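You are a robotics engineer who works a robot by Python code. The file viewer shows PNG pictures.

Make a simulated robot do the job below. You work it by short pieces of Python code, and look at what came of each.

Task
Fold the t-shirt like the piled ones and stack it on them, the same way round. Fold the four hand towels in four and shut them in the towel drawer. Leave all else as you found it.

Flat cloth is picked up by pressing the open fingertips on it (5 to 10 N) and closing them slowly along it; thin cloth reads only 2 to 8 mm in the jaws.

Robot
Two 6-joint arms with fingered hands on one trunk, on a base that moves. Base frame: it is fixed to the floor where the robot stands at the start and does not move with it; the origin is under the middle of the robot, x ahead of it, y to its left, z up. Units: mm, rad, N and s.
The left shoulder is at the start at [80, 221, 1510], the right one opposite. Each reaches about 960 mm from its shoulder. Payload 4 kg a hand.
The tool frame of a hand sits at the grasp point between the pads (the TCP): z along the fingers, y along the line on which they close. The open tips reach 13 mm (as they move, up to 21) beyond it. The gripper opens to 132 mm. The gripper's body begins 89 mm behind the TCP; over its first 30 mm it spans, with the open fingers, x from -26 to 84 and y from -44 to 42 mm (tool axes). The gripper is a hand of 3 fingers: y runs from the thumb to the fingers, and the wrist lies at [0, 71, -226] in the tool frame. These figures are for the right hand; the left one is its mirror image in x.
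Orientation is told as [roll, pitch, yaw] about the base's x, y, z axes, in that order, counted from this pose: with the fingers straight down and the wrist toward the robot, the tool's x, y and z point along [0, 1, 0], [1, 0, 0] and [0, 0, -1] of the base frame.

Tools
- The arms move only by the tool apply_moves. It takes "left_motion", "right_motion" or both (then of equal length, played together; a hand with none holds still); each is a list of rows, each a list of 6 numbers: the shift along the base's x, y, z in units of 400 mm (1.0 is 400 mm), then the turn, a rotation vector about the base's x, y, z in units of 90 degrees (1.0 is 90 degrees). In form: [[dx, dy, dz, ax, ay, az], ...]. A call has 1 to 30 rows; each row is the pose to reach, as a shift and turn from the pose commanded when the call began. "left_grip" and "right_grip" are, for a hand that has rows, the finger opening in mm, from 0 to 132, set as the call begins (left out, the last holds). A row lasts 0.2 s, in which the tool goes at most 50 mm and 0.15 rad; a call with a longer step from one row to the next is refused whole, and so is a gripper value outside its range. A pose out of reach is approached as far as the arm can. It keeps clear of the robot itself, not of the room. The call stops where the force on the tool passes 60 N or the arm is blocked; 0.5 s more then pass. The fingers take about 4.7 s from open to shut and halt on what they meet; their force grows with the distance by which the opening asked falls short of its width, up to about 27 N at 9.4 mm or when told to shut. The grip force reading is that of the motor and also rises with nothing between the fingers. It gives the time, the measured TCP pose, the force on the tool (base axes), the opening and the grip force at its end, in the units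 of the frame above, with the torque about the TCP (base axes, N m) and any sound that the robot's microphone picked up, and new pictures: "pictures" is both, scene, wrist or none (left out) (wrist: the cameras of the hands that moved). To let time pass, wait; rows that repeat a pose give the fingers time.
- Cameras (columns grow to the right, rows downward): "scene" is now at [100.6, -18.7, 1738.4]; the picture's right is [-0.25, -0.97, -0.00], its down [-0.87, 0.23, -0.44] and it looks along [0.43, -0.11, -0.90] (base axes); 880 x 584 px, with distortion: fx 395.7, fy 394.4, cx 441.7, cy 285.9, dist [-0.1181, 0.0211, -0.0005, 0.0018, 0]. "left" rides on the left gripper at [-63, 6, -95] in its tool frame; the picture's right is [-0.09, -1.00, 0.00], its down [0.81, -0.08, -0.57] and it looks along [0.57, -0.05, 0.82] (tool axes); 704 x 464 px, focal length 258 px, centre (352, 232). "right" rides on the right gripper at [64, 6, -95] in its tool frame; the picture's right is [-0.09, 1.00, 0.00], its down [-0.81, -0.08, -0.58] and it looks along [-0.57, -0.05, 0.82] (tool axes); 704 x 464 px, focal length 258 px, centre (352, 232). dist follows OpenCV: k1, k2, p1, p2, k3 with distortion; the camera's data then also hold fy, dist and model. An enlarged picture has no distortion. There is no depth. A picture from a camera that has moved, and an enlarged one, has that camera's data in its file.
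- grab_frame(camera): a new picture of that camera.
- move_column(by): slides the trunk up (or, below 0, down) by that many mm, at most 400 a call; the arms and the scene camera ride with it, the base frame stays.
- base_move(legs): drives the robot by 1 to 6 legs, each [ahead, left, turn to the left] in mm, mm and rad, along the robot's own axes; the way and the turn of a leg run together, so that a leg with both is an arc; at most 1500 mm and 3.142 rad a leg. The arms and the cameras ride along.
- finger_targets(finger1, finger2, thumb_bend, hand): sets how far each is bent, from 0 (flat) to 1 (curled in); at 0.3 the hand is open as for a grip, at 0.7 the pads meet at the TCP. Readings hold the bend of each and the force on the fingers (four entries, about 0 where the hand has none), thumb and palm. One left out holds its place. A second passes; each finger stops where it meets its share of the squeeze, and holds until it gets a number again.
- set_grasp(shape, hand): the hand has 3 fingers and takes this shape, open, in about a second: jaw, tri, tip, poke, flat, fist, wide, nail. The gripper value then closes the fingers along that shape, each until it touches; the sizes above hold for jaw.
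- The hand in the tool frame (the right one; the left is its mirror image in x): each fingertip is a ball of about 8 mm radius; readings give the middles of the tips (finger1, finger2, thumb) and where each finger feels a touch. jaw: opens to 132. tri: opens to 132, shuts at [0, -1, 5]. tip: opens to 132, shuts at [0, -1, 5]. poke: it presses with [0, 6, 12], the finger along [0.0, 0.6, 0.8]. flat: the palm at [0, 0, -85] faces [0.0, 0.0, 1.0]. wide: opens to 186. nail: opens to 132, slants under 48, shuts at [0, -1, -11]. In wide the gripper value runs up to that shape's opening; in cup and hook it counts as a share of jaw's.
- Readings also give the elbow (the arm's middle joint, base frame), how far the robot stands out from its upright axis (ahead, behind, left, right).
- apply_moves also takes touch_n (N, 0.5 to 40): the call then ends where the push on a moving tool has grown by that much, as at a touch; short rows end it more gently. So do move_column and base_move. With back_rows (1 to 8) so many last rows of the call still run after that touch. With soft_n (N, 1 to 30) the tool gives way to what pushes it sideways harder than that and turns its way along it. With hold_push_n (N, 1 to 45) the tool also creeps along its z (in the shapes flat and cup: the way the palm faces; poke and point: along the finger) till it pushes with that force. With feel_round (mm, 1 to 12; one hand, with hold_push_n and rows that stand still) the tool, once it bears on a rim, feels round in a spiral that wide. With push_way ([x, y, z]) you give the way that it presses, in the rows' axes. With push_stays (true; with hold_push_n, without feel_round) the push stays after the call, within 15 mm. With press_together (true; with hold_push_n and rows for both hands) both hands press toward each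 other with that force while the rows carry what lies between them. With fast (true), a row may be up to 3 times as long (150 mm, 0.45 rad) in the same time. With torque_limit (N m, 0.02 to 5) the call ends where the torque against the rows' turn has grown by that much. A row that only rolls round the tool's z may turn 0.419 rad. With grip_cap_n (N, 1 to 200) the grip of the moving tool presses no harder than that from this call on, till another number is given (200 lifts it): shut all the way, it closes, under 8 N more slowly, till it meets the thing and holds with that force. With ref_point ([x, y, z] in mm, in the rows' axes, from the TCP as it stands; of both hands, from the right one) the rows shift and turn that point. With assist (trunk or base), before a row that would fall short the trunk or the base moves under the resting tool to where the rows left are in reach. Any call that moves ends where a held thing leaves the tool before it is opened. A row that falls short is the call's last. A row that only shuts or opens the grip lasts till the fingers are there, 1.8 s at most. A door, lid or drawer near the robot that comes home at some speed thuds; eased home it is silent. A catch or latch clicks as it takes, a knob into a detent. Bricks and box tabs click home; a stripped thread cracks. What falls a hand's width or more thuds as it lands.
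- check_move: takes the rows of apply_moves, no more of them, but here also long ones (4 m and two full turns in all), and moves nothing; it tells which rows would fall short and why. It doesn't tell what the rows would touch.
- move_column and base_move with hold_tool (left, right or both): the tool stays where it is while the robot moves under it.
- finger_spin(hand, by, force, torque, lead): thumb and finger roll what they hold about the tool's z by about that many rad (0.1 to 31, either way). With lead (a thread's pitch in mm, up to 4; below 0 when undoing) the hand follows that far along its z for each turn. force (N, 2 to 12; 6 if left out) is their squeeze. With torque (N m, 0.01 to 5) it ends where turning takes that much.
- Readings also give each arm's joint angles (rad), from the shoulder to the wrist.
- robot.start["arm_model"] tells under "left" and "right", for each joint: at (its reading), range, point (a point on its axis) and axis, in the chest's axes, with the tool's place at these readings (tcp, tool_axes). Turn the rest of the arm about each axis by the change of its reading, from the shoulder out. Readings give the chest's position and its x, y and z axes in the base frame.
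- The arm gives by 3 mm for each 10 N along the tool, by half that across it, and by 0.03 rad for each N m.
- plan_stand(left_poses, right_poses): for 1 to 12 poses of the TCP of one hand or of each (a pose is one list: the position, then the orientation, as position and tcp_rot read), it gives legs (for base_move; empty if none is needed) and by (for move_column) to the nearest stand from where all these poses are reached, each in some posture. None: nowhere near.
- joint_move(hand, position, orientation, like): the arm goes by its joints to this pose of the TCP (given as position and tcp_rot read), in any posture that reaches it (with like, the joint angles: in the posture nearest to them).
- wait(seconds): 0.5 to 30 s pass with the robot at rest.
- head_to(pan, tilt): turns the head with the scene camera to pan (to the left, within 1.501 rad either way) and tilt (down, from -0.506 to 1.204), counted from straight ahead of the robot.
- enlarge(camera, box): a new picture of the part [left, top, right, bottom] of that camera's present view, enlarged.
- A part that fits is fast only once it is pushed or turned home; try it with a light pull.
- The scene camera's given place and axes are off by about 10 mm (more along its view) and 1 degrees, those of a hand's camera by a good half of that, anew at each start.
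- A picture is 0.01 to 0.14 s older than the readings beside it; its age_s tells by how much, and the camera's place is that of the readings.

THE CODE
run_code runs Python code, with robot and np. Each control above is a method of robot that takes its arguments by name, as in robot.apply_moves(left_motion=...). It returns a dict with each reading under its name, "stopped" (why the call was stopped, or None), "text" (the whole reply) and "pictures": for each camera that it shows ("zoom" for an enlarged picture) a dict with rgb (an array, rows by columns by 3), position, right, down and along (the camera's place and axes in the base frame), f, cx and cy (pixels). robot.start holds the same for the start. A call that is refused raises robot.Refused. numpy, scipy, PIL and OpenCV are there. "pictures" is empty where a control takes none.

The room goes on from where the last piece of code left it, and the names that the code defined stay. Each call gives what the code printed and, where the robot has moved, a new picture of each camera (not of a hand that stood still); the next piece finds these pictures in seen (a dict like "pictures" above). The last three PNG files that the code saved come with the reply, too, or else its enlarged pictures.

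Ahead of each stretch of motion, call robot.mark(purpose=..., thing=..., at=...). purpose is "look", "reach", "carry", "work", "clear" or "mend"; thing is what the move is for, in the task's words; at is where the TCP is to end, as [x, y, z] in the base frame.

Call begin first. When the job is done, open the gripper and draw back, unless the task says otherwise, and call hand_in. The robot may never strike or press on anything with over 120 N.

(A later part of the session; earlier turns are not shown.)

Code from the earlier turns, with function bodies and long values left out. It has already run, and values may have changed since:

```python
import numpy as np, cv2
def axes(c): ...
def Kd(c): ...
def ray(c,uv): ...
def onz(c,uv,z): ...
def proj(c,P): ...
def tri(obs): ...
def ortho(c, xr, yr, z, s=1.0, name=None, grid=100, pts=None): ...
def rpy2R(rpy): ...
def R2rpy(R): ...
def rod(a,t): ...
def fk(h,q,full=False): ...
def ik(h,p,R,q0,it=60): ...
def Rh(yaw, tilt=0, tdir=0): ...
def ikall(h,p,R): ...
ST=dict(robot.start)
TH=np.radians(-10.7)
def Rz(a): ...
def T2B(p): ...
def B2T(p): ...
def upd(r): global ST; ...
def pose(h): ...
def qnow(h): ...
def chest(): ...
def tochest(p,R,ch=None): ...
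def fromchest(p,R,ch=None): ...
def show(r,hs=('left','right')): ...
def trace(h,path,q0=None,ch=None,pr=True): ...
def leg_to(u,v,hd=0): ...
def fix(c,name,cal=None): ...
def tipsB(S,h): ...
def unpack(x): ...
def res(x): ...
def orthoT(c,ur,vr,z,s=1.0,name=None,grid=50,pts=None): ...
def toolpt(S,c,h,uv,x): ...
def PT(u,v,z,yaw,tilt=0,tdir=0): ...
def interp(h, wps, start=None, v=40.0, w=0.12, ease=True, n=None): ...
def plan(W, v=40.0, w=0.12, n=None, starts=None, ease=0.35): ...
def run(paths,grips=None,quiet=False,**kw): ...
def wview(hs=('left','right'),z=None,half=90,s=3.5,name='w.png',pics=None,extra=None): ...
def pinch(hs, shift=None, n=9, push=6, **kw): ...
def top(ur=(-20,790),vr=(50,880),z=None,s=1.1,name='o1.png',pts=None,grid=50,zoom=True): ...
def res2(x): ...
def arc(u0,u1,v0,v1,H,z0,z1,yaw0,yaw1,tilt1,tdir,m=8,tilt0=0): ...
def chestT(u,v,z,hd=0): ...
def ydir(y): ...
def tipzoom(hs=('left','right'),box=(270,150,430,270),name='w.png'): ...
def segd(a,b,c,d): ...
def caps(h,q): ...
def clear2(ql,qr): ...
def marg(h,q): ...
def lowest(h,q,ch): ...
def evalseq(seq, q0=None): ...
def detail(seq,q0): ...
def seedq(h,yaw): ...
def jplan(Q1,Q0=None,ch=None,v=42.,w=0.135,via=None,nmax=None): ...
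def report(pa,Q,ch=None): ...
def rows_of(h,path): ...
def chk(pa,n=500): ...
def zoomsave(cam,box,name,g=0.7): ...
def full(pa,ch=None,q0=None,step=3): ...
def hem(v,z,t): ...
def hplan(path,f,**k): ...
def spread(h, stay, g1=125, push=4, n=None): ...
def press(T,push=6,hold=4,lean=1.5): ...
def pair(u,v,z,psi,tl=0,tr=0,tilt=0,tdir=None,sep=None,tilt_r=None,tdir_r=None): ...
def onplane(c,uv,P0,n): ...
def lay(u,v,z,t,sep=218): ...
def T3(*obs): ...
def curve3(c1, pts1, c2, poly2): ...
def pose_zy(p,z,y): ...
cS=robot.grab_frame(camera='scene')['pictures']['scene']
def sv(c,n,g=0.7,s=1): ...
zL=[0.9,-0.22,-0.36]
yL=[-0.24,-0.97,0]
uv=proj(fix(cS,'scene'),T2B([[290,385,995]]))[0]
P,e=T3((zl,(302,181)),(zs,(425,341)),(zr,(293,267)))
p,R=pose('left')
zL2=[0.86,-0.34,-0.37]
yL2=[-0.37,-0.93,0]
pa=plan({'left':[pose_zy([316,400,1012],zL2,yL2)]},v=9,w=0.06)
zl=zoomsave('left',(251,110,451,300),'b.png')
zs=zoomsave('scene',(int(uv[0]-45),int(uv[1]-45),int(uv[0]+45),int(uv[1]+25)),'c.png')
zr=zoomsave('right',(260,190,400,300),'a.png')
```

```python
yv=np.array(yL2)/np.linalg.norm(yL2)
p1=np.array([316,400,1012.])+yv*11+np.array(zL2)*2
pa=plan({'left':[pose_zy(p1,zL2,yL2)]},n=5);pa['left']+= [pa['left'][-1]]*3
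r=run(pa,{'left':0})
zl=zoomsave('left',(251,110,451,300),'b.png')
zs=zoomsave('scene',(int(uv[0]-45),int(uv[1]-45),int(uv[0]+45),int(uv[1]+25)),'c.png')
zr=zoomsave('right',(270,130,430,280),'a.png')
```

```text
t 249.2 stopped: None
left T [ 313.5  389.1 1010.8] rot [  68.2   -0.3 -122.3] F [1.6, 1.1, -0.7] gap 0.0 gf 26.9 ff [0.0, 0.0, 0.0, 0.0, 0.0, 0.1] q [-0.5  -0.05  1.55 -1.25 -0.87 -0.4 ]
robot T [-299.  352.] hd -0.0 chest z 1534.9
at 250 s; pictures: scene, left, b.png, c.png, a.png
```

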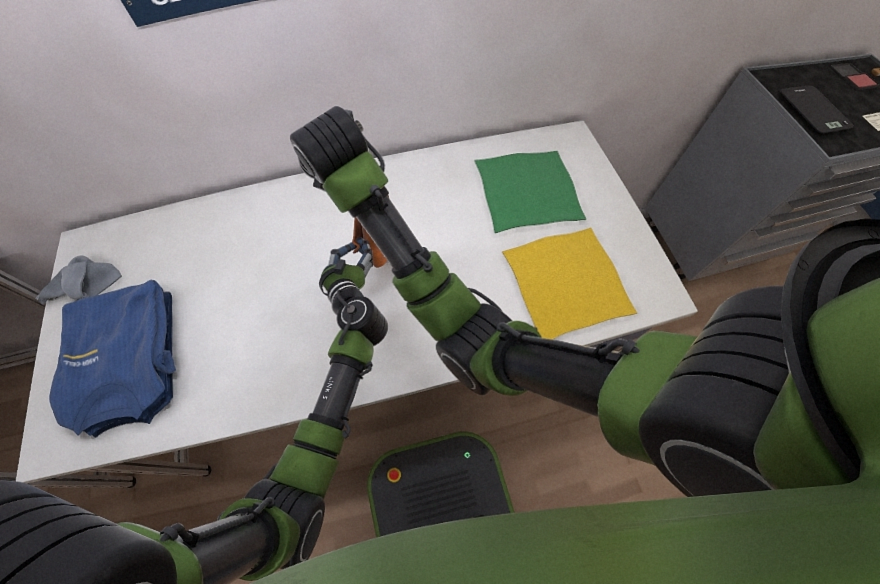

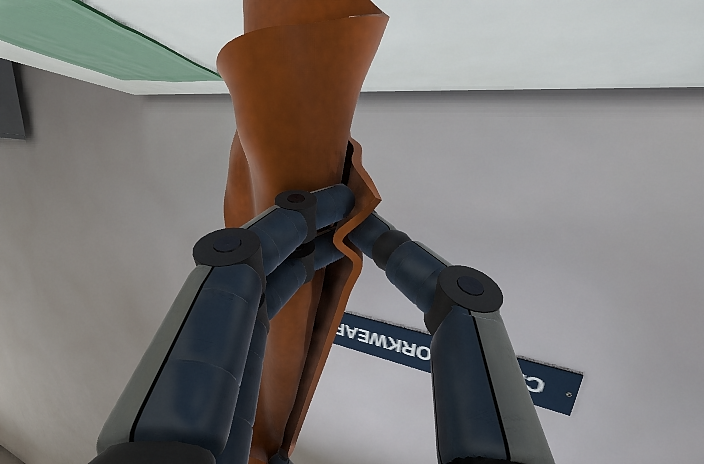

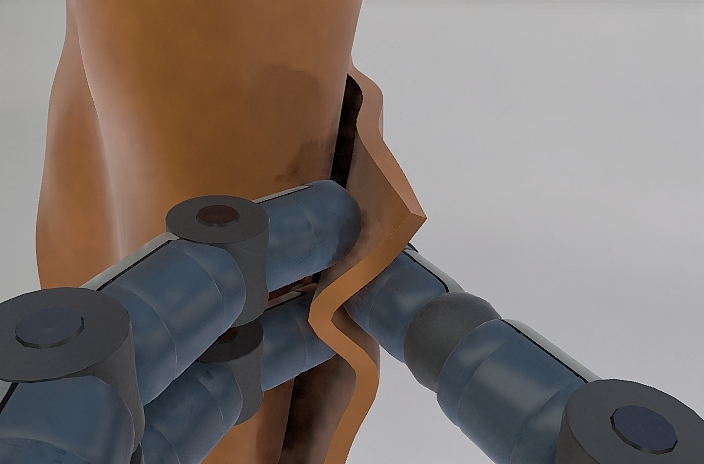

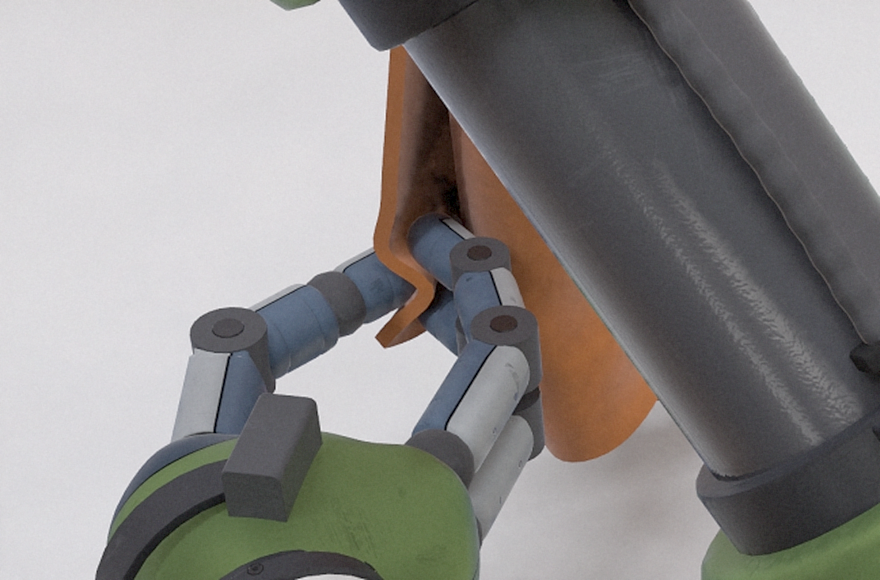

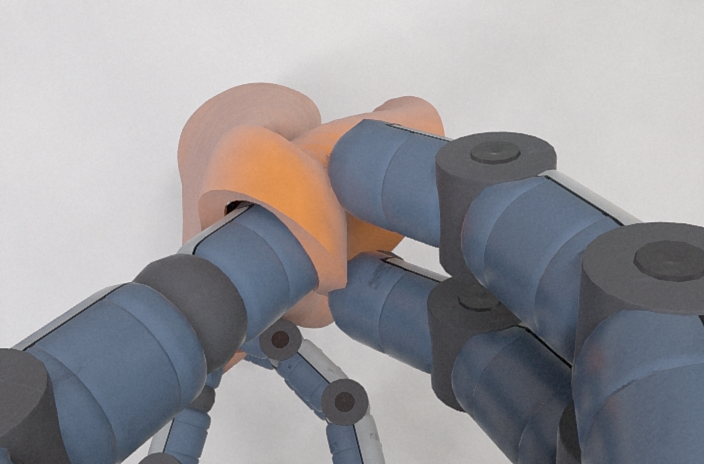

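```python
def best(h,P,ch,seed=None):
    pc,Rc=tochest(*P,ch)
    if seed is not None:
        q,e=ik(h,pc,Rc,seed,100);return q,e,marg(h,q)
    S=ikall(h,pc,Rc);return [(q.round(2).tolist(),round(marg(h,q),2)) for q in S]
for cz in (1535,1450):
  ch=chestT(-299,352,cz)
  ch=(np.r_[chest()[0][:2],cz],chest()[1])
  print('chest',cz)
  for pos in [(200,1150),(280,960),(110,840)]:
    for yaw,tl in [(-20,35),(0,35),(0,25),(20,30)]:
        print('R',pos,yaw,tl,best('right',PT(pos[0],225,pos[1],yaw,tl,0),ch))
    for yaw,tl in [(-180,30),(-160,30),(-170,15)]:
        print('L',pos,yaw,tl,best('left',PT(pos[0],455,pos[1],yaw,tl,0),ch))
```

```text
chest 1535
R (200, 1150) -20 35 []
R (200, 1150) 0 35 []
R (200, 1150) 0 25 []
R (200, 1150) 20 30 []
L (200, 1150) -180 30 [([-0.45, -0.2, 2.33, -0.51, -1.01, -2.69], np.float64(0.24)), ([-0.45, -0.2, 2.33, 2.64, 1.01, 0.45], np.float64(0.23))]
L (200, 1150) -160 30 [([-0.52, -0.15, 2.3, -0.76, -1.19, -2.28], np.float64(0.27)), ([-0.52, -0.15, 2.3, 2.38, 1.19, 0.86], np.float64(0.27))]
L (200, 1150) -170 15 [([-0.42, -0.01, 2.27, -0.45, -1.41, -2.66], np.float64(0.29)), ([-0.42, -0.0, 2.27, 2.69, 1.41, 0.48], np.float64(0.17))]
R (280, 960) -20 35 [([-0.16, 0.14, 1.59, 0.23, -1.74, 0.47], np.float64(0.27))]
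R (280, 960) 0 35 [([-0.21, 0.16, 1.57, 0.02, -1.81, 0.21], np.float64(0.2))]
R (280, 960) 0 25 [([-0.2, 0.27, 1.45, 0.06, -1.97, 0.21], np.float64(0.04))]
R (280, 960) 20 30 [([-0.26, 0.22, 1.5, -0.19, -1.9, -0.08], np.float64(0.1))]
L (280, 960) -180 30 [([-0.35, -0.09, 1.66, -0.76, -0.49, -2.32], np.float64(0.29)), ([-0.35, -0.09, 1.66, 2.39, 0.49, 0.82], np.float64(0.29))]
L (280, 960) -160 30 [([-0.41, -0.05, 1.63, -1.0, -0.73, -1.84], np.float64(0.53)), ([-0.41, -0.05, 1.63, 2.15, 0.74, 1.3], np.float64(0.54))]
L (280, 960) -170 15 [([-0.33, 0.04, 1.63, -0.52, -0.85, -2.43], np.float64(0.57)), ([-0.34, 0.04, 1.63, 2.62, 0.85, 0.71], np.float64(0.24))]
R (110, 840) -20 35 [([-0.26, -0.27, 1.65, 0.23, -1.39, 0.49], np.float64(0.62))]
R (110, 840) 0 35 [([-0.34, -0.24, 1.64, 0.03, -1.48, 0.34], np.float64(0.53))]
R (110, 840) 0 25 [([-0.3, -0.15, 1.58, 0.08, -1.68, 0.3], np.float64(0.32))]
R (110, 840) 20 30 [([-0.4, -0.19, 1.6, -0.15, -1.63, 0.12], np.float64(0.38))]
L (110, 840) -180 30 [([-0.65, -0.37, 1.53, -1.55, -0.6, -1.35], np.float64(0.4)), ([-0.65, -0.37, 1.53, 1.59, 0.61, 1.8], np.float64(0.41))]
L (110, 840) -160 30 [([-0.73, -0.33, 1.51, -1.4, -0.89, -1.17], np.float64(0.69)), ([-0.73, -0.33, 1.51, 1.74, 0.89, 1.97], np.float64(0.69))]
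L (110, 840) -170 15 [([-0.57, -0.31, 1.61, -0.93, -0.72, -1.84], np.float64(0.52)), ([-0.57, -0.31, 1.61, 2.21, 0.72, 1.3], np.float64(0.52))]
chest 1450
R (200, 1150) -20 35 []
R (200, 1150) 0 35 []
R (200, 1150) 0 25 []
R (200, 1150) 20 30 []
L (200, 1150) -180 30 [([-0.45, -0.04, 2.47, -0.44, -1.28, -2.84], np.float64(0.09)), ([-0.45, -0.04, 2.48, 2.7, 1.28, 0.3], np.float64(0.09))]
L (200, 1150) -160 30 [([-0.52, 0.0, 2.44, -0.71, -1.41, -2.49], np.float64(0.13)), ([-0.52, 0.0, 2.44, 2.43, 1.41, 0.65], np.float64(0.13))]
L (200, 1150) -170 15 [([-0.42, 0.17, 2.38, -0.45, -1.66, -2.79], np.float64(0.19)), ([-0.42, 0.17, 2.38, 2.69, 1.66, 0.35], np.float64(0.17))]
R (280, 960) -20 35 [([-0.16, 0.17, 1.79, 0.25, -1.97, 0.53], np.float64(0.03))]
R (280, 960) 0 35 []
R (280, 960) 0 25 []
R (280, 960) 20 30 []
L (280, 960) -180 30 [([-0.35, -0.08, 1.9, -0.53, -0.69, -2.59], np.float64(0.41)), ([-0.35, -0.08, 1.9, 2.61, 0.69, 0.55], np.float64(0.25))]
L (280, 960) -160 30 [([-0.41, -0.05, 1.87, -0.81, -0.89, -2.11], np.float64(0.69)), ([-0.41, -0.05, 1.87, 2.33, 0.89, 1.04], np.float64(0.53))]
L (280, 960) -170 15 [([-0.34, 0.07, 1.85, -0.44, -1.06, -2.57], np.float64(0.43)), ([-0.34, 0.07, 1.85, 2.7, 1.06, 0.57], np.float64(0.16))]
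R (110, 840) -20 35 [([-0.26, -0.31, 1.94, 0.23, -1.62, 0.55], np.float64(0.38))]
R (110, 840) 0 35 [([-0.34, -0.28, 1.92, 0.03, -1.72, 0.34], np.float64(0.29))]
R (110, 840) 0 25 [([-0.3, -0.18, 1.86, 0.08, -1.93, 0.32], np.float64(0.08))]
R (110, 840) 20 30 [([-0.4, -0.22, 1.88, -0.15, -1.87, 0.08], np.float64(0.13))]
L (110, 840) -180 30 [([-0.65, -0.46, 1.86, -1.22, -0.65, -1.74], np.float64(0.45)), ([-0.65, -0.46, 1.86, 1.92, 0.65, 1.4], np.float64(0.45))]
L (110, 840) -160 30 [([-0.73, -0.42, 1.83, -1.23, -0.95, -1.46], np.float64(0.73)), ([-0.73, -0.42, 1.83, 1.92, 0.96, 1.68], np.float64(0.73))]
L (110, 840) -170 15 [([-0.57, -0.36, 1.91, -0.76, -0.88, -2.09], np.float64(0.66)), ([-0.57, -0.36, 1.91, 2.38, 0.88, 1.05], np.float64(0.48))]
at 250 s; pictures: none, as the robot has not moved
```

```python
ch=chest()
def two(u,z,vc=335,sep=215,tr=50,tl=35,yr=-10,yl=-170,du=0):
    return {'right':PT(u-du/2,vc-sep/2,z,yr,tr,0),'left':PT(u+du/2,vc+sep/2,z,yl,tl,0)}
for u,z,tr in [(230,1115,50),(230,1115,55),(230,1115,60),(330,1020,50),(450,950,45),(450,950,50),(370,900,40),(300,836,30)]:
    P_=two(u,z,tr=tr)
    qr=best('right',P_['right'],ch,np.array([-0.2,0.16,1.57,0.02,-1.81,0.21]));ql=best('left',P_['left'],ch,np.array([-0.41,-0.05,1.63,-1.0,-0.73,-1.84]))
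    print(u,z,tr,[(q.round(2),round(e,1),round(m,2)) for q,e,m in (qr,ql)],np.round(clear2(ql[0],qr[0])))
P_=two(230,1115,tr=55)
Q1={'right':best('right',P_['right'],ch,np.array([-0.2,0.16,1.57,0.02,-1.81,0.21]))[0],'left':best('left',P_['left'],ch,np.array([-0.41,-0.05,1.63,-1.0,-0.73,-1.84]))[0]}
pa,Q=jplan(Q1)
report(pa,Q)
print([round(np.linalg.norm(a[0]-b[0])) for a,b in zip(pa['left'],pa['right'])])
```

```text
230 1115 50 [(array([-0.25, -0.03,  2.18,  0.07, -1.94,  0.4 ]), np.float64(0.1), np.float64(0.07)), (array([-0.5 , -0.18,  2.15, -0.79, -0.9 , -2.3 ]), np.float64(0.0), np.float64(0.41))] [83. 10.]
230 1115 55 [(array([-0.26, -0.09,  2.2 ,  0.04, -1.82,  0.4 ]), np.float64(0.1), np.float64(0.19)), (array([-0.5 , -0.18,  2.15, -0.79, -0.9 , -2.3 ]), np.float64(0.0), np.float64(0.41))] [84. 10.]
230 1115 60 [(array([-0.28, -0.14,  2.21,  0.01, -1.69,  0.39]), np.float64(0.0), np.float64(0.31)), (array([-0.5 , -0.18,  2.15, -0.79, -0.9 , -2.3 ]), np.float64(0.0), np.float64(0.41))] [86.  6.]
330 1020 50 [(array([-0.19,  0.14,  1.68,  0.08, -1.62,  0.33]), np.float64(0.2), np.float64(0.38)), (array([-0.37,  0.03,  1.67, -0.9 , -0.62, -2.11]), np.float64(0.1), np.float64(0.42))] [83. 30.]
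450 950 45 [(array([-0.15,  0.56,  0.88,  0.1 , -1.34,  0.26]), np.float64(0.2), np.float64(0.53)), (array([-0.29,  0.39,  0.97, -1.38, -0.4 , -1.56]), np.float64(0.0), np.float64(0.2))] [ 83. 121.]
450 950 50 [(array([-0.15,  0.5 ,  0.95,  0.09, -1.26,  0.26]), np.float64(0.1), np.float64(0.6)), (array([-0.29,  0.39,  0.97, -1.38, -0.4 , -1.56]), np.float64(0.0), np.float64(0.2))] [ 83. 121.]
370 900 40 [(array([-0.17,  0.38,  1.06,  0.11, -1.41,  0.28]), np.float64(0.0), np.float64(0.59)), (array([-0.34,  0.2 ,  1.1 , -1.53, -0.44, -1.39]), np.float64(0.1), np.float64(0.24))] [83. 66.]
300 836 30 [(array([-0.18,  0.33,  0.98,  0.14, -1.45,  0.29]), np.float64(0.0), np.float64(0.55)), (array([-0.4 ,  0.1 ,  1.02, -1.83, -0.52, -1.02]), np.float64(0.0), np.float64(0.32))] [85. 41.]
0 [[318.0, 334.0, 1202.0], [310.0, 389.0, 1014.0]] [94. 16.] 1028
2 [[315.0, 302.0, 1190.0], [302.0, 390.0, 1020.0]] [87. 14.] 1046
4 [[311.0, 273.0, 1179.0], [293.0, 393.0, 1028.0]] [88. 13.] 1067
6 [[305.0, 251.0, 1169.0], [282.0, 397.0, 1039.0]] [79. 12.] 1078
8 [[297.0, 236.0, 1158.0], [270.0, 404.0, 1051.0]] [68. 12.] 1085
10 [[285.0, 227.0, 1147.0], [259.0, 412.0, 1065.0]] [69. 11.] 1093
12 [[268.0, 224.0, 1135.0], [247.0, 423.0, 1082.0]] [77. 10.] 1100
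14 [[246.0, 225.0, 1122.0], [236.0, 435.0, 1102.0]] [76. 10.] 1104
16 [[230.0, 228.0, 1115.0], [230.0, 443.0, 1115.0]] [84. 10.] 1103
16 [[230.0, 228.0, 1115.0], [230.0, 443.0, 1115.0]] [84. 10.] 1103
[197, 194, 192, 192, 193, 195, 197, 199, 201, 203, 204, 206, 207, 209, 211, 213, 215]
at 250 s; pictures: none, as the robot has not moved
```

```python
n=len(pa['left'])
for h in pa:
    pa[h]=[(p+np.array([0,0,32*np.sin(np.pi*(i+1)/n)]),R) for i,(p,R) in enumerate(pa[h])]
full(pa);print(chk(pa))
robot.mark(purpose='work',thing='orange hand towel: spread it by two corners',at=list(pa['right'][-1][0]))
r=run(pa)
zs=zoomsave('scene',(260,170,560,370),'c.png')
```

```text
right worst err 0.1 min margin 0.17 max dq 0.14 end q [-0.26 -0.09  2.2   0.04 -1.82  0.4 ]
left worst err 0.2 min margin 0.41 max dq 0.14 end q [-0.5  -0.18  2.15 -0.79 -0.9  -2.3 ]
clear [91. 75. 79. 67. 77. 81.] trunk 10.0
True
t 254.3 stopped: None
right T [ 230.   227.6 1115.8] rot [ 14.2 -53.7 -28.3] F [-0.4, 0.6, -0.2] gap 0.0 gf 27.0 ff [0.1, 0.1, 0.0, 0.0, 0.0, 0.0] q [-0.27 -0.09  2.2   0.04 -1.82  0.41]
left T [ 230.3  442.1 1114.9] rot [   6.7   34.6 -178.6] F [0.7, 0.6, -0.8] gap 0.0 gf 27.2 ff [0.0, 0.1, 0.0, 0.1, 0.0, 0.1] q [-0.5  -0.18  2.16 -0.8  -0.9  -2.3 ]
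robot T [-299.  352.] hd -0.0 chest z 1534.9
at 254 s; pictures: scene, right, left, c.png
```

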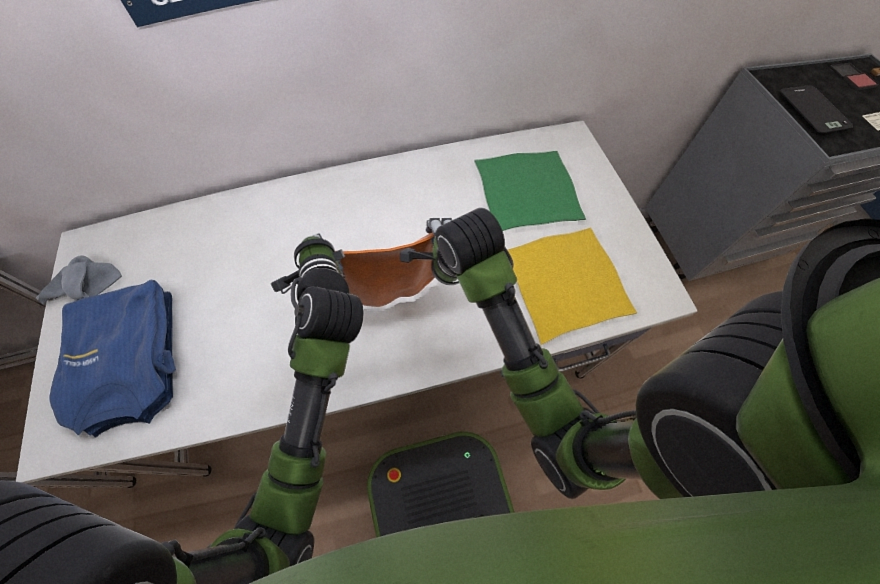

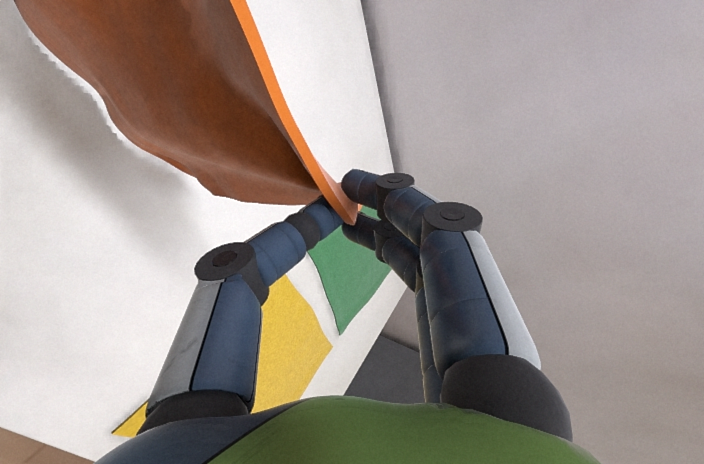

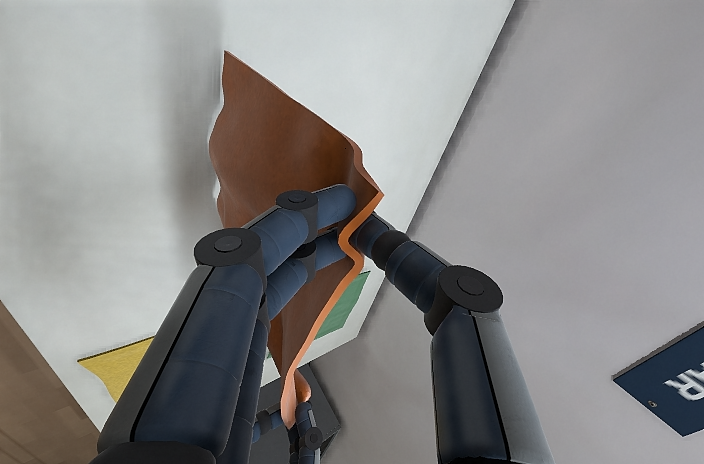

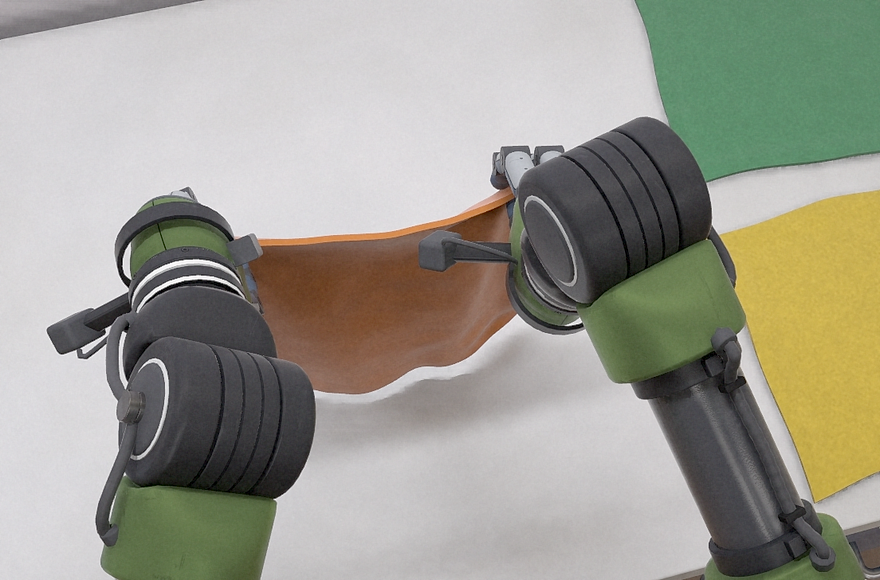

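```python
print([B2T(onz(zs,np.array(p,float),850)).round().tolist() for p in [(315,388),(380,388),(470,358),(512,318)]])
cl=fix(seen['left'],'left');cr=fix(seen['right'],'right')
print([B2T(onz(cl,np.array((225,51.)),z)).round().tolist() for z in (840,850,860)])
path=[(290,1078,335,220,53,35),(385,1005,335,222,48,30),(455,962,335,222,45,25)]
pa=hplan(path,two,v=34,w=0.1)
full(pa);print(len(pa['left']),chk(pa))
robot.mark(purpose='work',thing='orange hand towel: lay lower half for the first fold',at=list(pa['right'][-1][0]))
r=run(pa)
c=top((150,600),(100,580),s=1.8)
```

```text
[[[243.0, 414.0, 850.0]], [[228.0, 358.0, 850.0]], [[237.0, 272.0, 850.0]], [[267.0, 225.0, 850.0]]]
[[[252.0, 475.0, 840.0]], [[250.0, 475.0, 850.0]], [[247.0, 476.0, 860.0]]]
right worst err 0.0 min margin 0.2 max dq 0.16 end q [-0.14  0.58  0.89  0.1  -1.36  0.25]
left worst err 0.0 min margin 0.48 max dq 0.15 end q [-0.26  0.47  0.98 -0.82 -0.49 -2.13]
clear [85. 90. 91. 91.] trunk 10.0
10 True
t 259.0 stopped: None
right T [455.1 224.4 961.7] rot [  9.6 -44.2 -24.4] F [-0.3, 2.0, 0.0] gap 0.0 gf 27.2 ff [0.0, 0.0, 0.1, 0.1, 0.0, 0.0] q [-0.15  0.56  0.94  0.09 -1.38  0.26]
left T [455.2 446.  962.3] rot [   4.5   24.8 -179.6] F [0.0, -0.2, -0.2] gap 0.0 gf 27.4 ff [0.0, 0.0, 0.0, 0.0, 0.0, 0.0] q [-0.26  0.44  1.02 -0.81 -0.5  -2.14]
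robot T [-299.  352.] hd -0.0 chest z 1534.9
at 259 s; pictures: scene, right, left, o1.png
```

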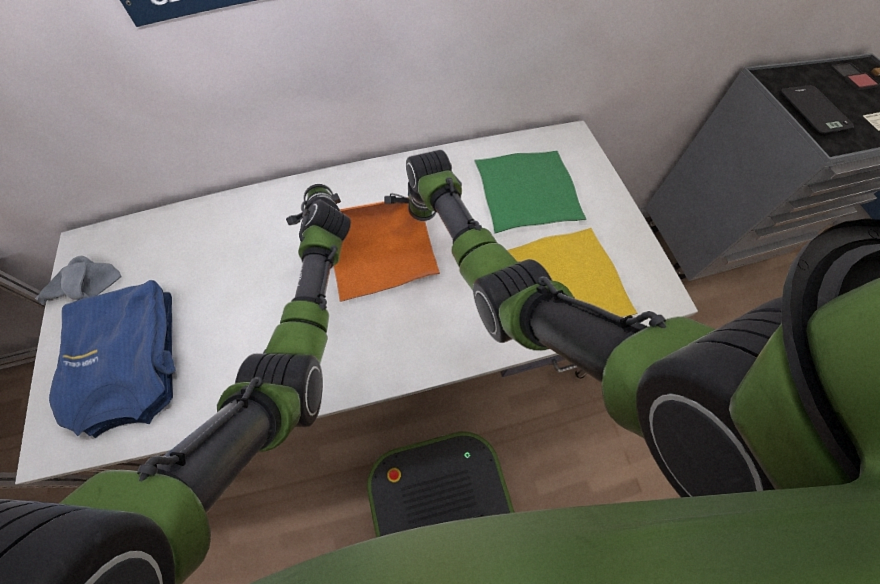

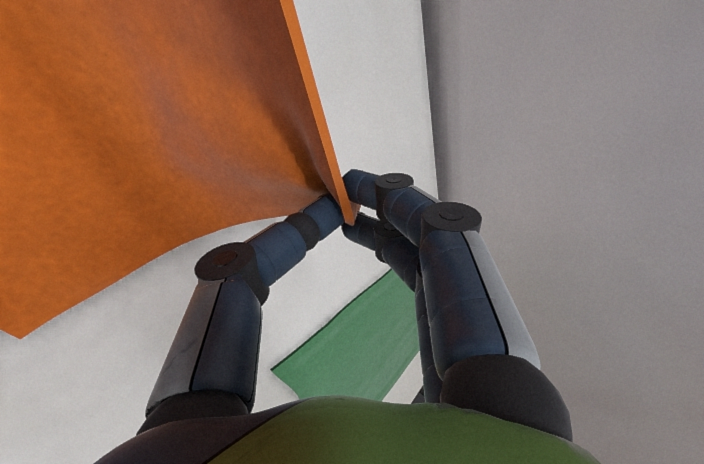

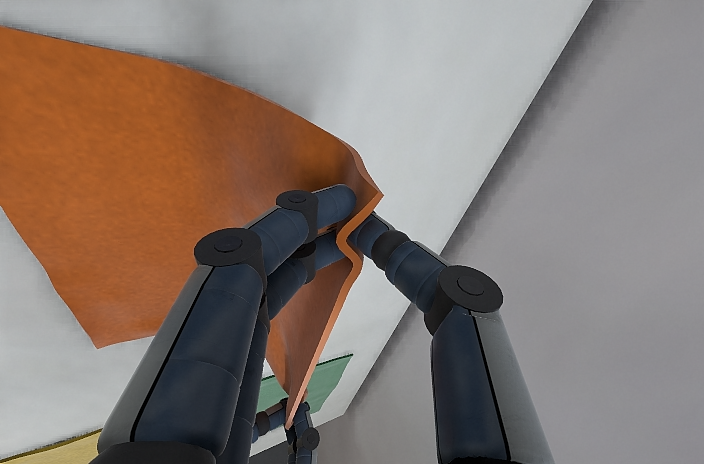

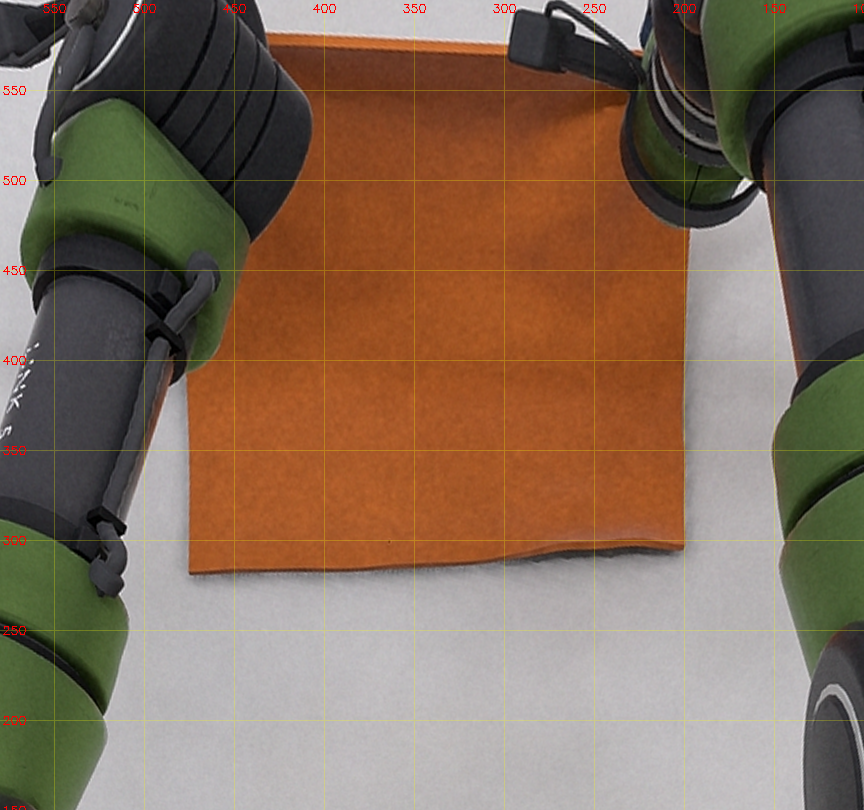

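```python
cl=fix(seen['left'],'left');cr=fix(seen['right'],'right')
P,e=T3((cl,(289,428)),(cr,(350,224)));p,R=pose('right');print('A',P,e,(R.T@(T2B(P)-p)).round(1))
path=[(430,948,335,222,43,25,-8,-172,-2),(372,906,335,223,37,27,-5,-175,-6),(322,856,335,224,30,28,-3,-177,-10)]
pa=hplan(path,two,v=26,w=0.1)
full(pa);print(len(pa['left']),chk(pa))
robot.mark(purpose='work',thing='orange hand towel: fold in half',at=list(pa['right'][-1][0]))
r=run(pa)
c=top((200,520),(140,540),s=2.2)
```

```text
A [454.6 224.3 966.2] [2.  4.1] [ 0.4  2.8 -3.5]
right worst err 0.2 min margin 0.5 max dq 0.03 end q [-0.18  0.39  0.94  0.06 -1.5   0.21]
left worst err 0.2 min margin 0.82 max dq 0.1 end q [-0.34  0.11  1.14 -1.33 -0.36 -1.65]
clear [90. 90. 90.] trunk 47.0
9 True
t 263.6 stopped: None
right T [326.8 223.2 856. ] rot [  1.8 -29.9 -14.1] F [0.5, 2.7, -0.1] gap 0.0 gf 26.7 ff [0.1, 0.1, 0.0, 0.1, 0.0, 0.1] q [-0.18  0.39  0.95  0.06 -1.51  0.21]
left T [316.4 447.  855.5] rot [  1.7  27.6 172.6] F [0.2, -1.1, -0.5] gap 0.0 gf 26.8 ff [0.0, 0.0, 0.0, 0.1, 0.0, 0.0] q [-0.34  0.1   1.15 -1.3  -0.36 -1.68]
robot T [-299.  352.] hd -0.0 chest z 1534.9
at 264 s; pictures: scene, right, left, o1.png
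```

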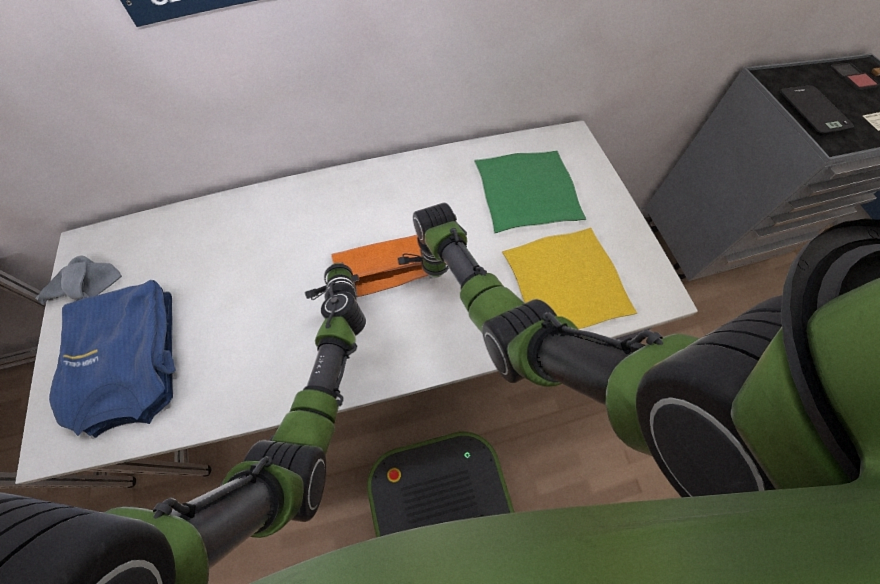

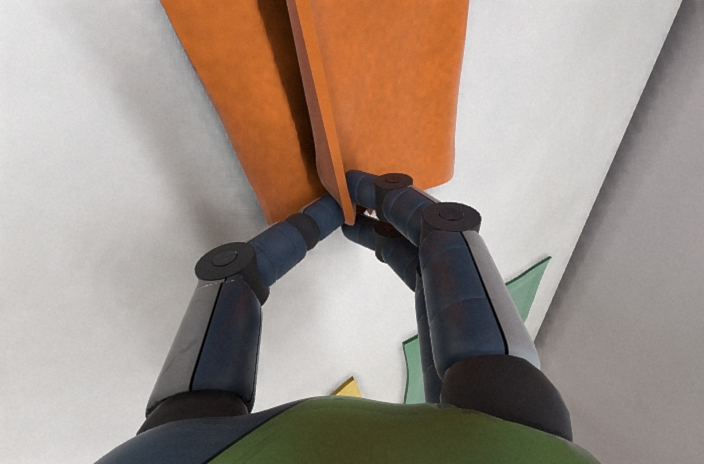

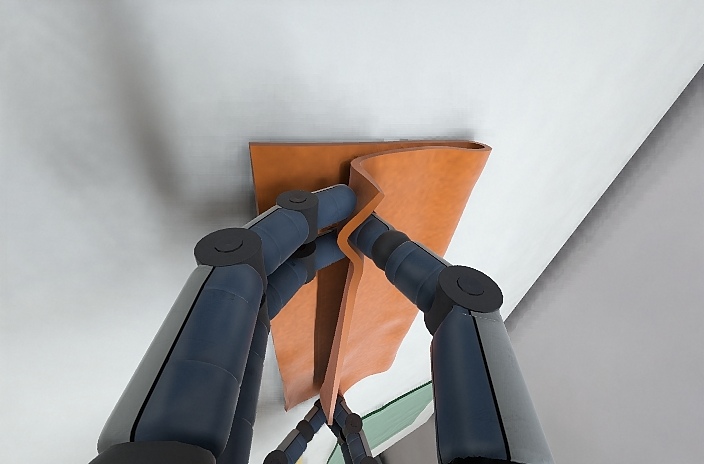

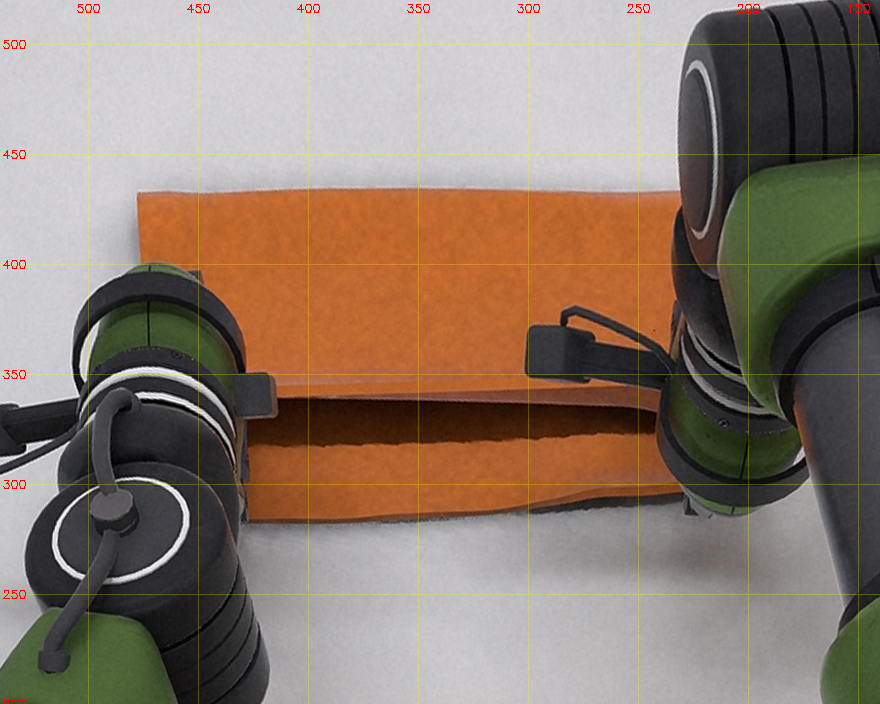

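```python
cl=fix(seen['left'],'left');cr=fix(seen['right'],'right')
zl=zoomsave('left',(230,110,510,260),'b.png');zr=zoomsave('right',(230,120,490,280),'a.png')
for px in [(250,143),(490,148),(286,410),(390,369)]: print(px,B2T(onz(cl,np.array(px,float),824)).round())
for px in [(272,225),(453,178),(163,0),(468,0)]: print(px,B2T(onz(cr,np.array(px,float),825)).round())
nv=Rz(TH)@np.array([0,1,0.])
pr=B2T(onplane(cl,np.array([(250,143),(370,143),(478,145),(490,148),(478,151),(430,146),(395,150),(360,158),(353,165),(368,178),(382,195)],float),T2B([300,473,820]),nv));print(pr.round())
print(np.cumsum(np.linalg.norm(np.diff(pr,axis=0),axis=1)).round())
```

```text
(250, 143) [[283. 477. 824.]]
(490, 148) [[445. 471. 824.]]
(286, 410) [[297. 202. 824.]]
(390, 369) [[441. 169. 824.]]
(272, 225) [[297. 218. 825.]]
(453, 178) [[432. 199. 825.]]
(163, 0) [[290. 310. 825.]]
(468, 0) [[431. 300. 825.]]
[[285. 473. 813.]
 [348. 473. 815.]
 [433. 473. 822.]
 [437. 473. 829.]
 [419. 473. 833.]
 [388. 473. 822.]
 [357. 473. 827.]
 [330. 473. 836.]
 [322. 473. 844.]
 [321. 473. 857.]
 [318. 473. 871.]]
[ 63. 148. 156. 175. 208. 239. 268. 279. 293. 307.]
at 264 s; pictures: b.png, a.png
```

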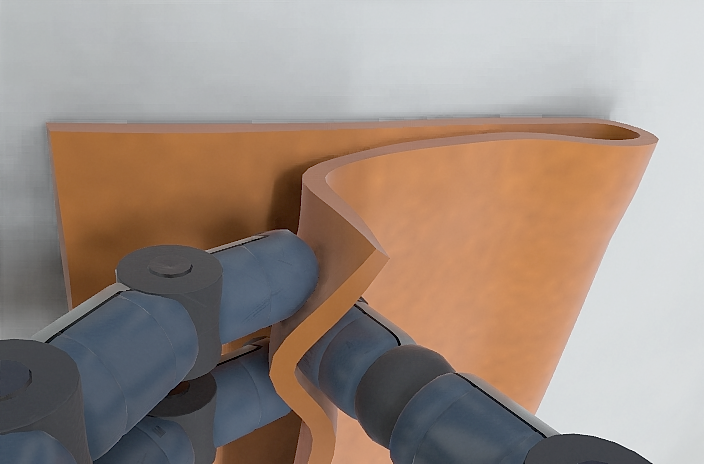

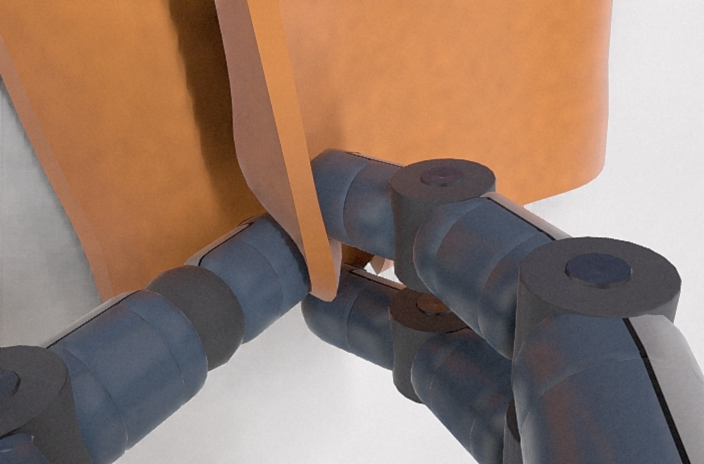

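```python
pa=hplan([(306,847,336,225,30,28,-3,-177,-16)],two,v=12,w=0.1)
r=run(pa,quiet=True)
c=top((200,520),(140,540),s=2.2,name='o2.png')
zl=zoomsave('left',(230,110,510,260),'b.png');zr=zoomsave('right',(230,120,490,280),'a.png')
show(r)
```

```text
t 265.3 stopped: None
left T [298.1 447.8 847.5] rot [  1.8  28.  172.7] F [0.4, -1.7, -0.6] gap 0.0 gf 26.9 ff [0.1, 0.1, 0.1, 0.1, 0.0, 0.1] q [-0.35  0.06  1.17 -1.38 -0.36 -1.6 ]
right T [313.7 223.5 847.1] rot [  1.9 -29.8 -14.2] F [0.3, 2.6, 0.2] gap 0.0 gf 26.7 ff [0.0, 0.0, 0.0, 0.1, 0.0, 0.1] q [-0.18  0.36  0.98  0.07 -1.5   0.21]
robot T [-299.  352.] hd -0.0 chest z 1534.9
at 266 s; pictures: scene, right, left, o2.png, b.png, a.png
```

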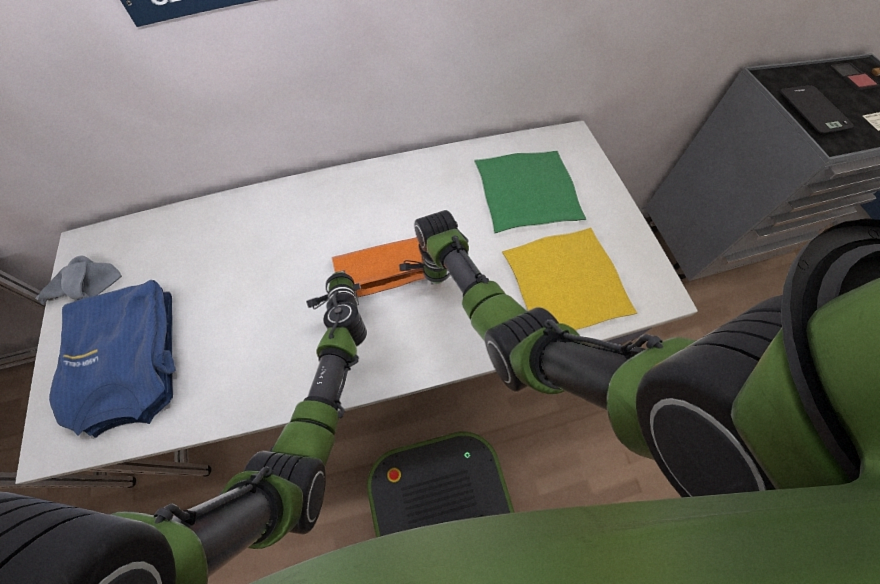

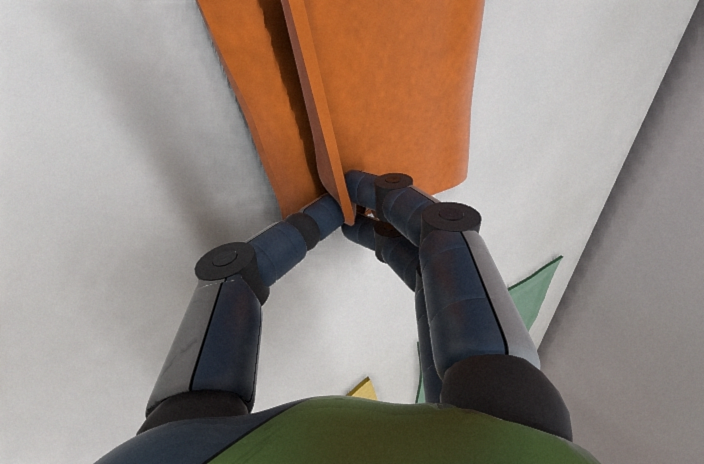

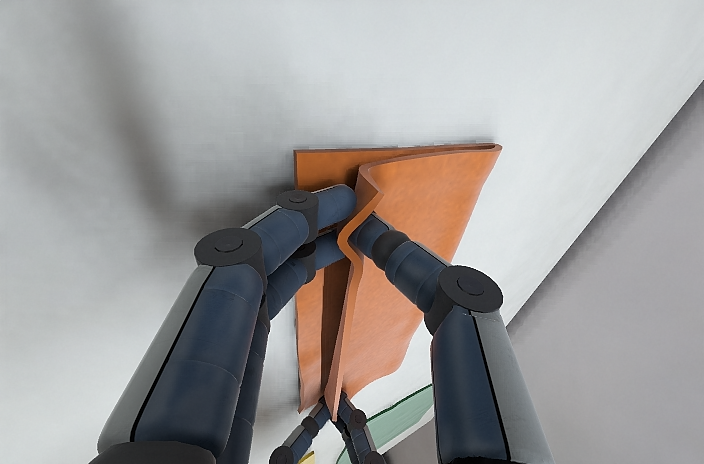

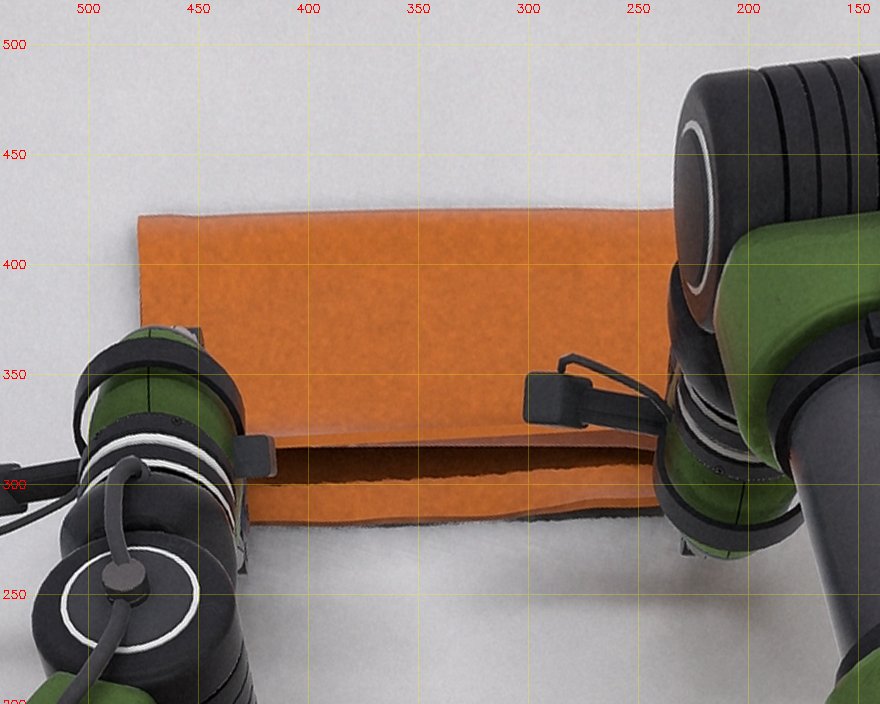

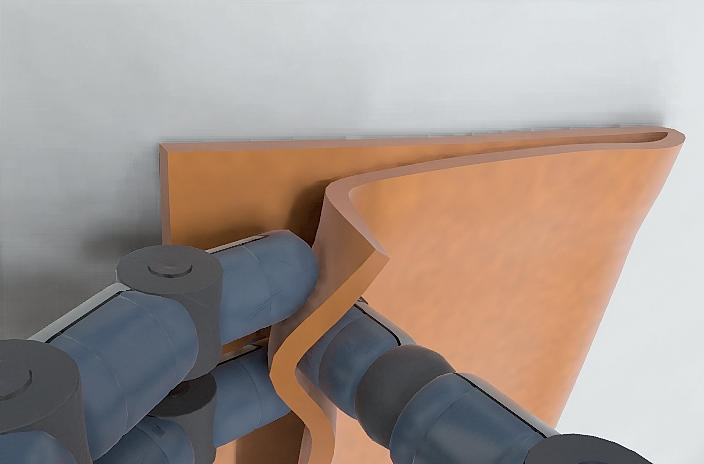

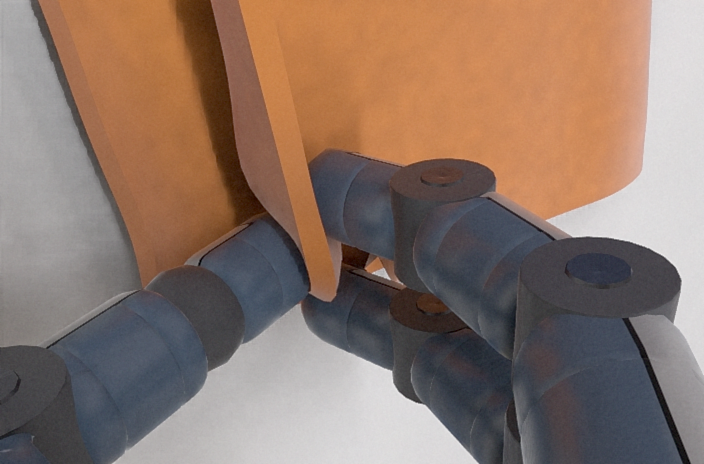

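```python
robot.mark(purpose='clear',thing='orange hand towel',at=list(PT(215,215,1010,0)[0]))
p0={h:pose(h) for h in ('left','right')}
pa=hplan([(300,850,336,225,30,28,-3,-177,-16)],two,n=3)
pb=hplan([(262,856,336,229,30,28,-3,-177,-16),(232,900,336,250,35,26,-8,-172,-10),(225,1010,336,300,48,20,-25,-160,0)],two,v=36,w=0.1,starts={h:pa[h][-1] for h in pa})
pa={h:pa[h]+pb[h] for h in pa}
full(pa);print(len(pa['left']),chk(pa))
r=run(pa,{'left':28,'right':28})
c=top((200,520),(140,540),s=2.2,name='o2.png')
```

```text
right worst err 0.0 min margin 0.37 max dq 0.2 end q [-0.08 -0.15  1.97  0.26 -1.62  0.43]
left worst err 0.1 min margin 0.62 max dq 0.18 end q [-0.35 -0.14  1.94 -0.64 -0.97 -2.26]
clear [ 93.  94. 126. 162.] trunk 2.0
11 True
t 269.2 stopped: None
right T [ 225.4  185.6 1010.3] rot [ 24.8 -42.5 -45.5] F [-0.2, 0.7, -0.5] gap 27.9 gf 0.1 ff [0.0, 0.0, 0.1, 0.0, 0.1, 0.2] q [-0.08 -0.15  1.98  0.25 -1.62  0.44]
left T [ 225.  487. 1010.] rot [   6.9   18.8 -169.6] F [0.2, 0.7, -1.0] gap 28.5 gf 0.1 ff [0.0, 0.0, 0.1, 0.0, 0.0, 0.0] q [-0.35 -0.15  1.95 -0.64 -0.96 -2.26]
robot T [-299.  352.] hd -0.0 chest z 1534.9
at 269 s; pictures: scene, right, left, o2.png
```

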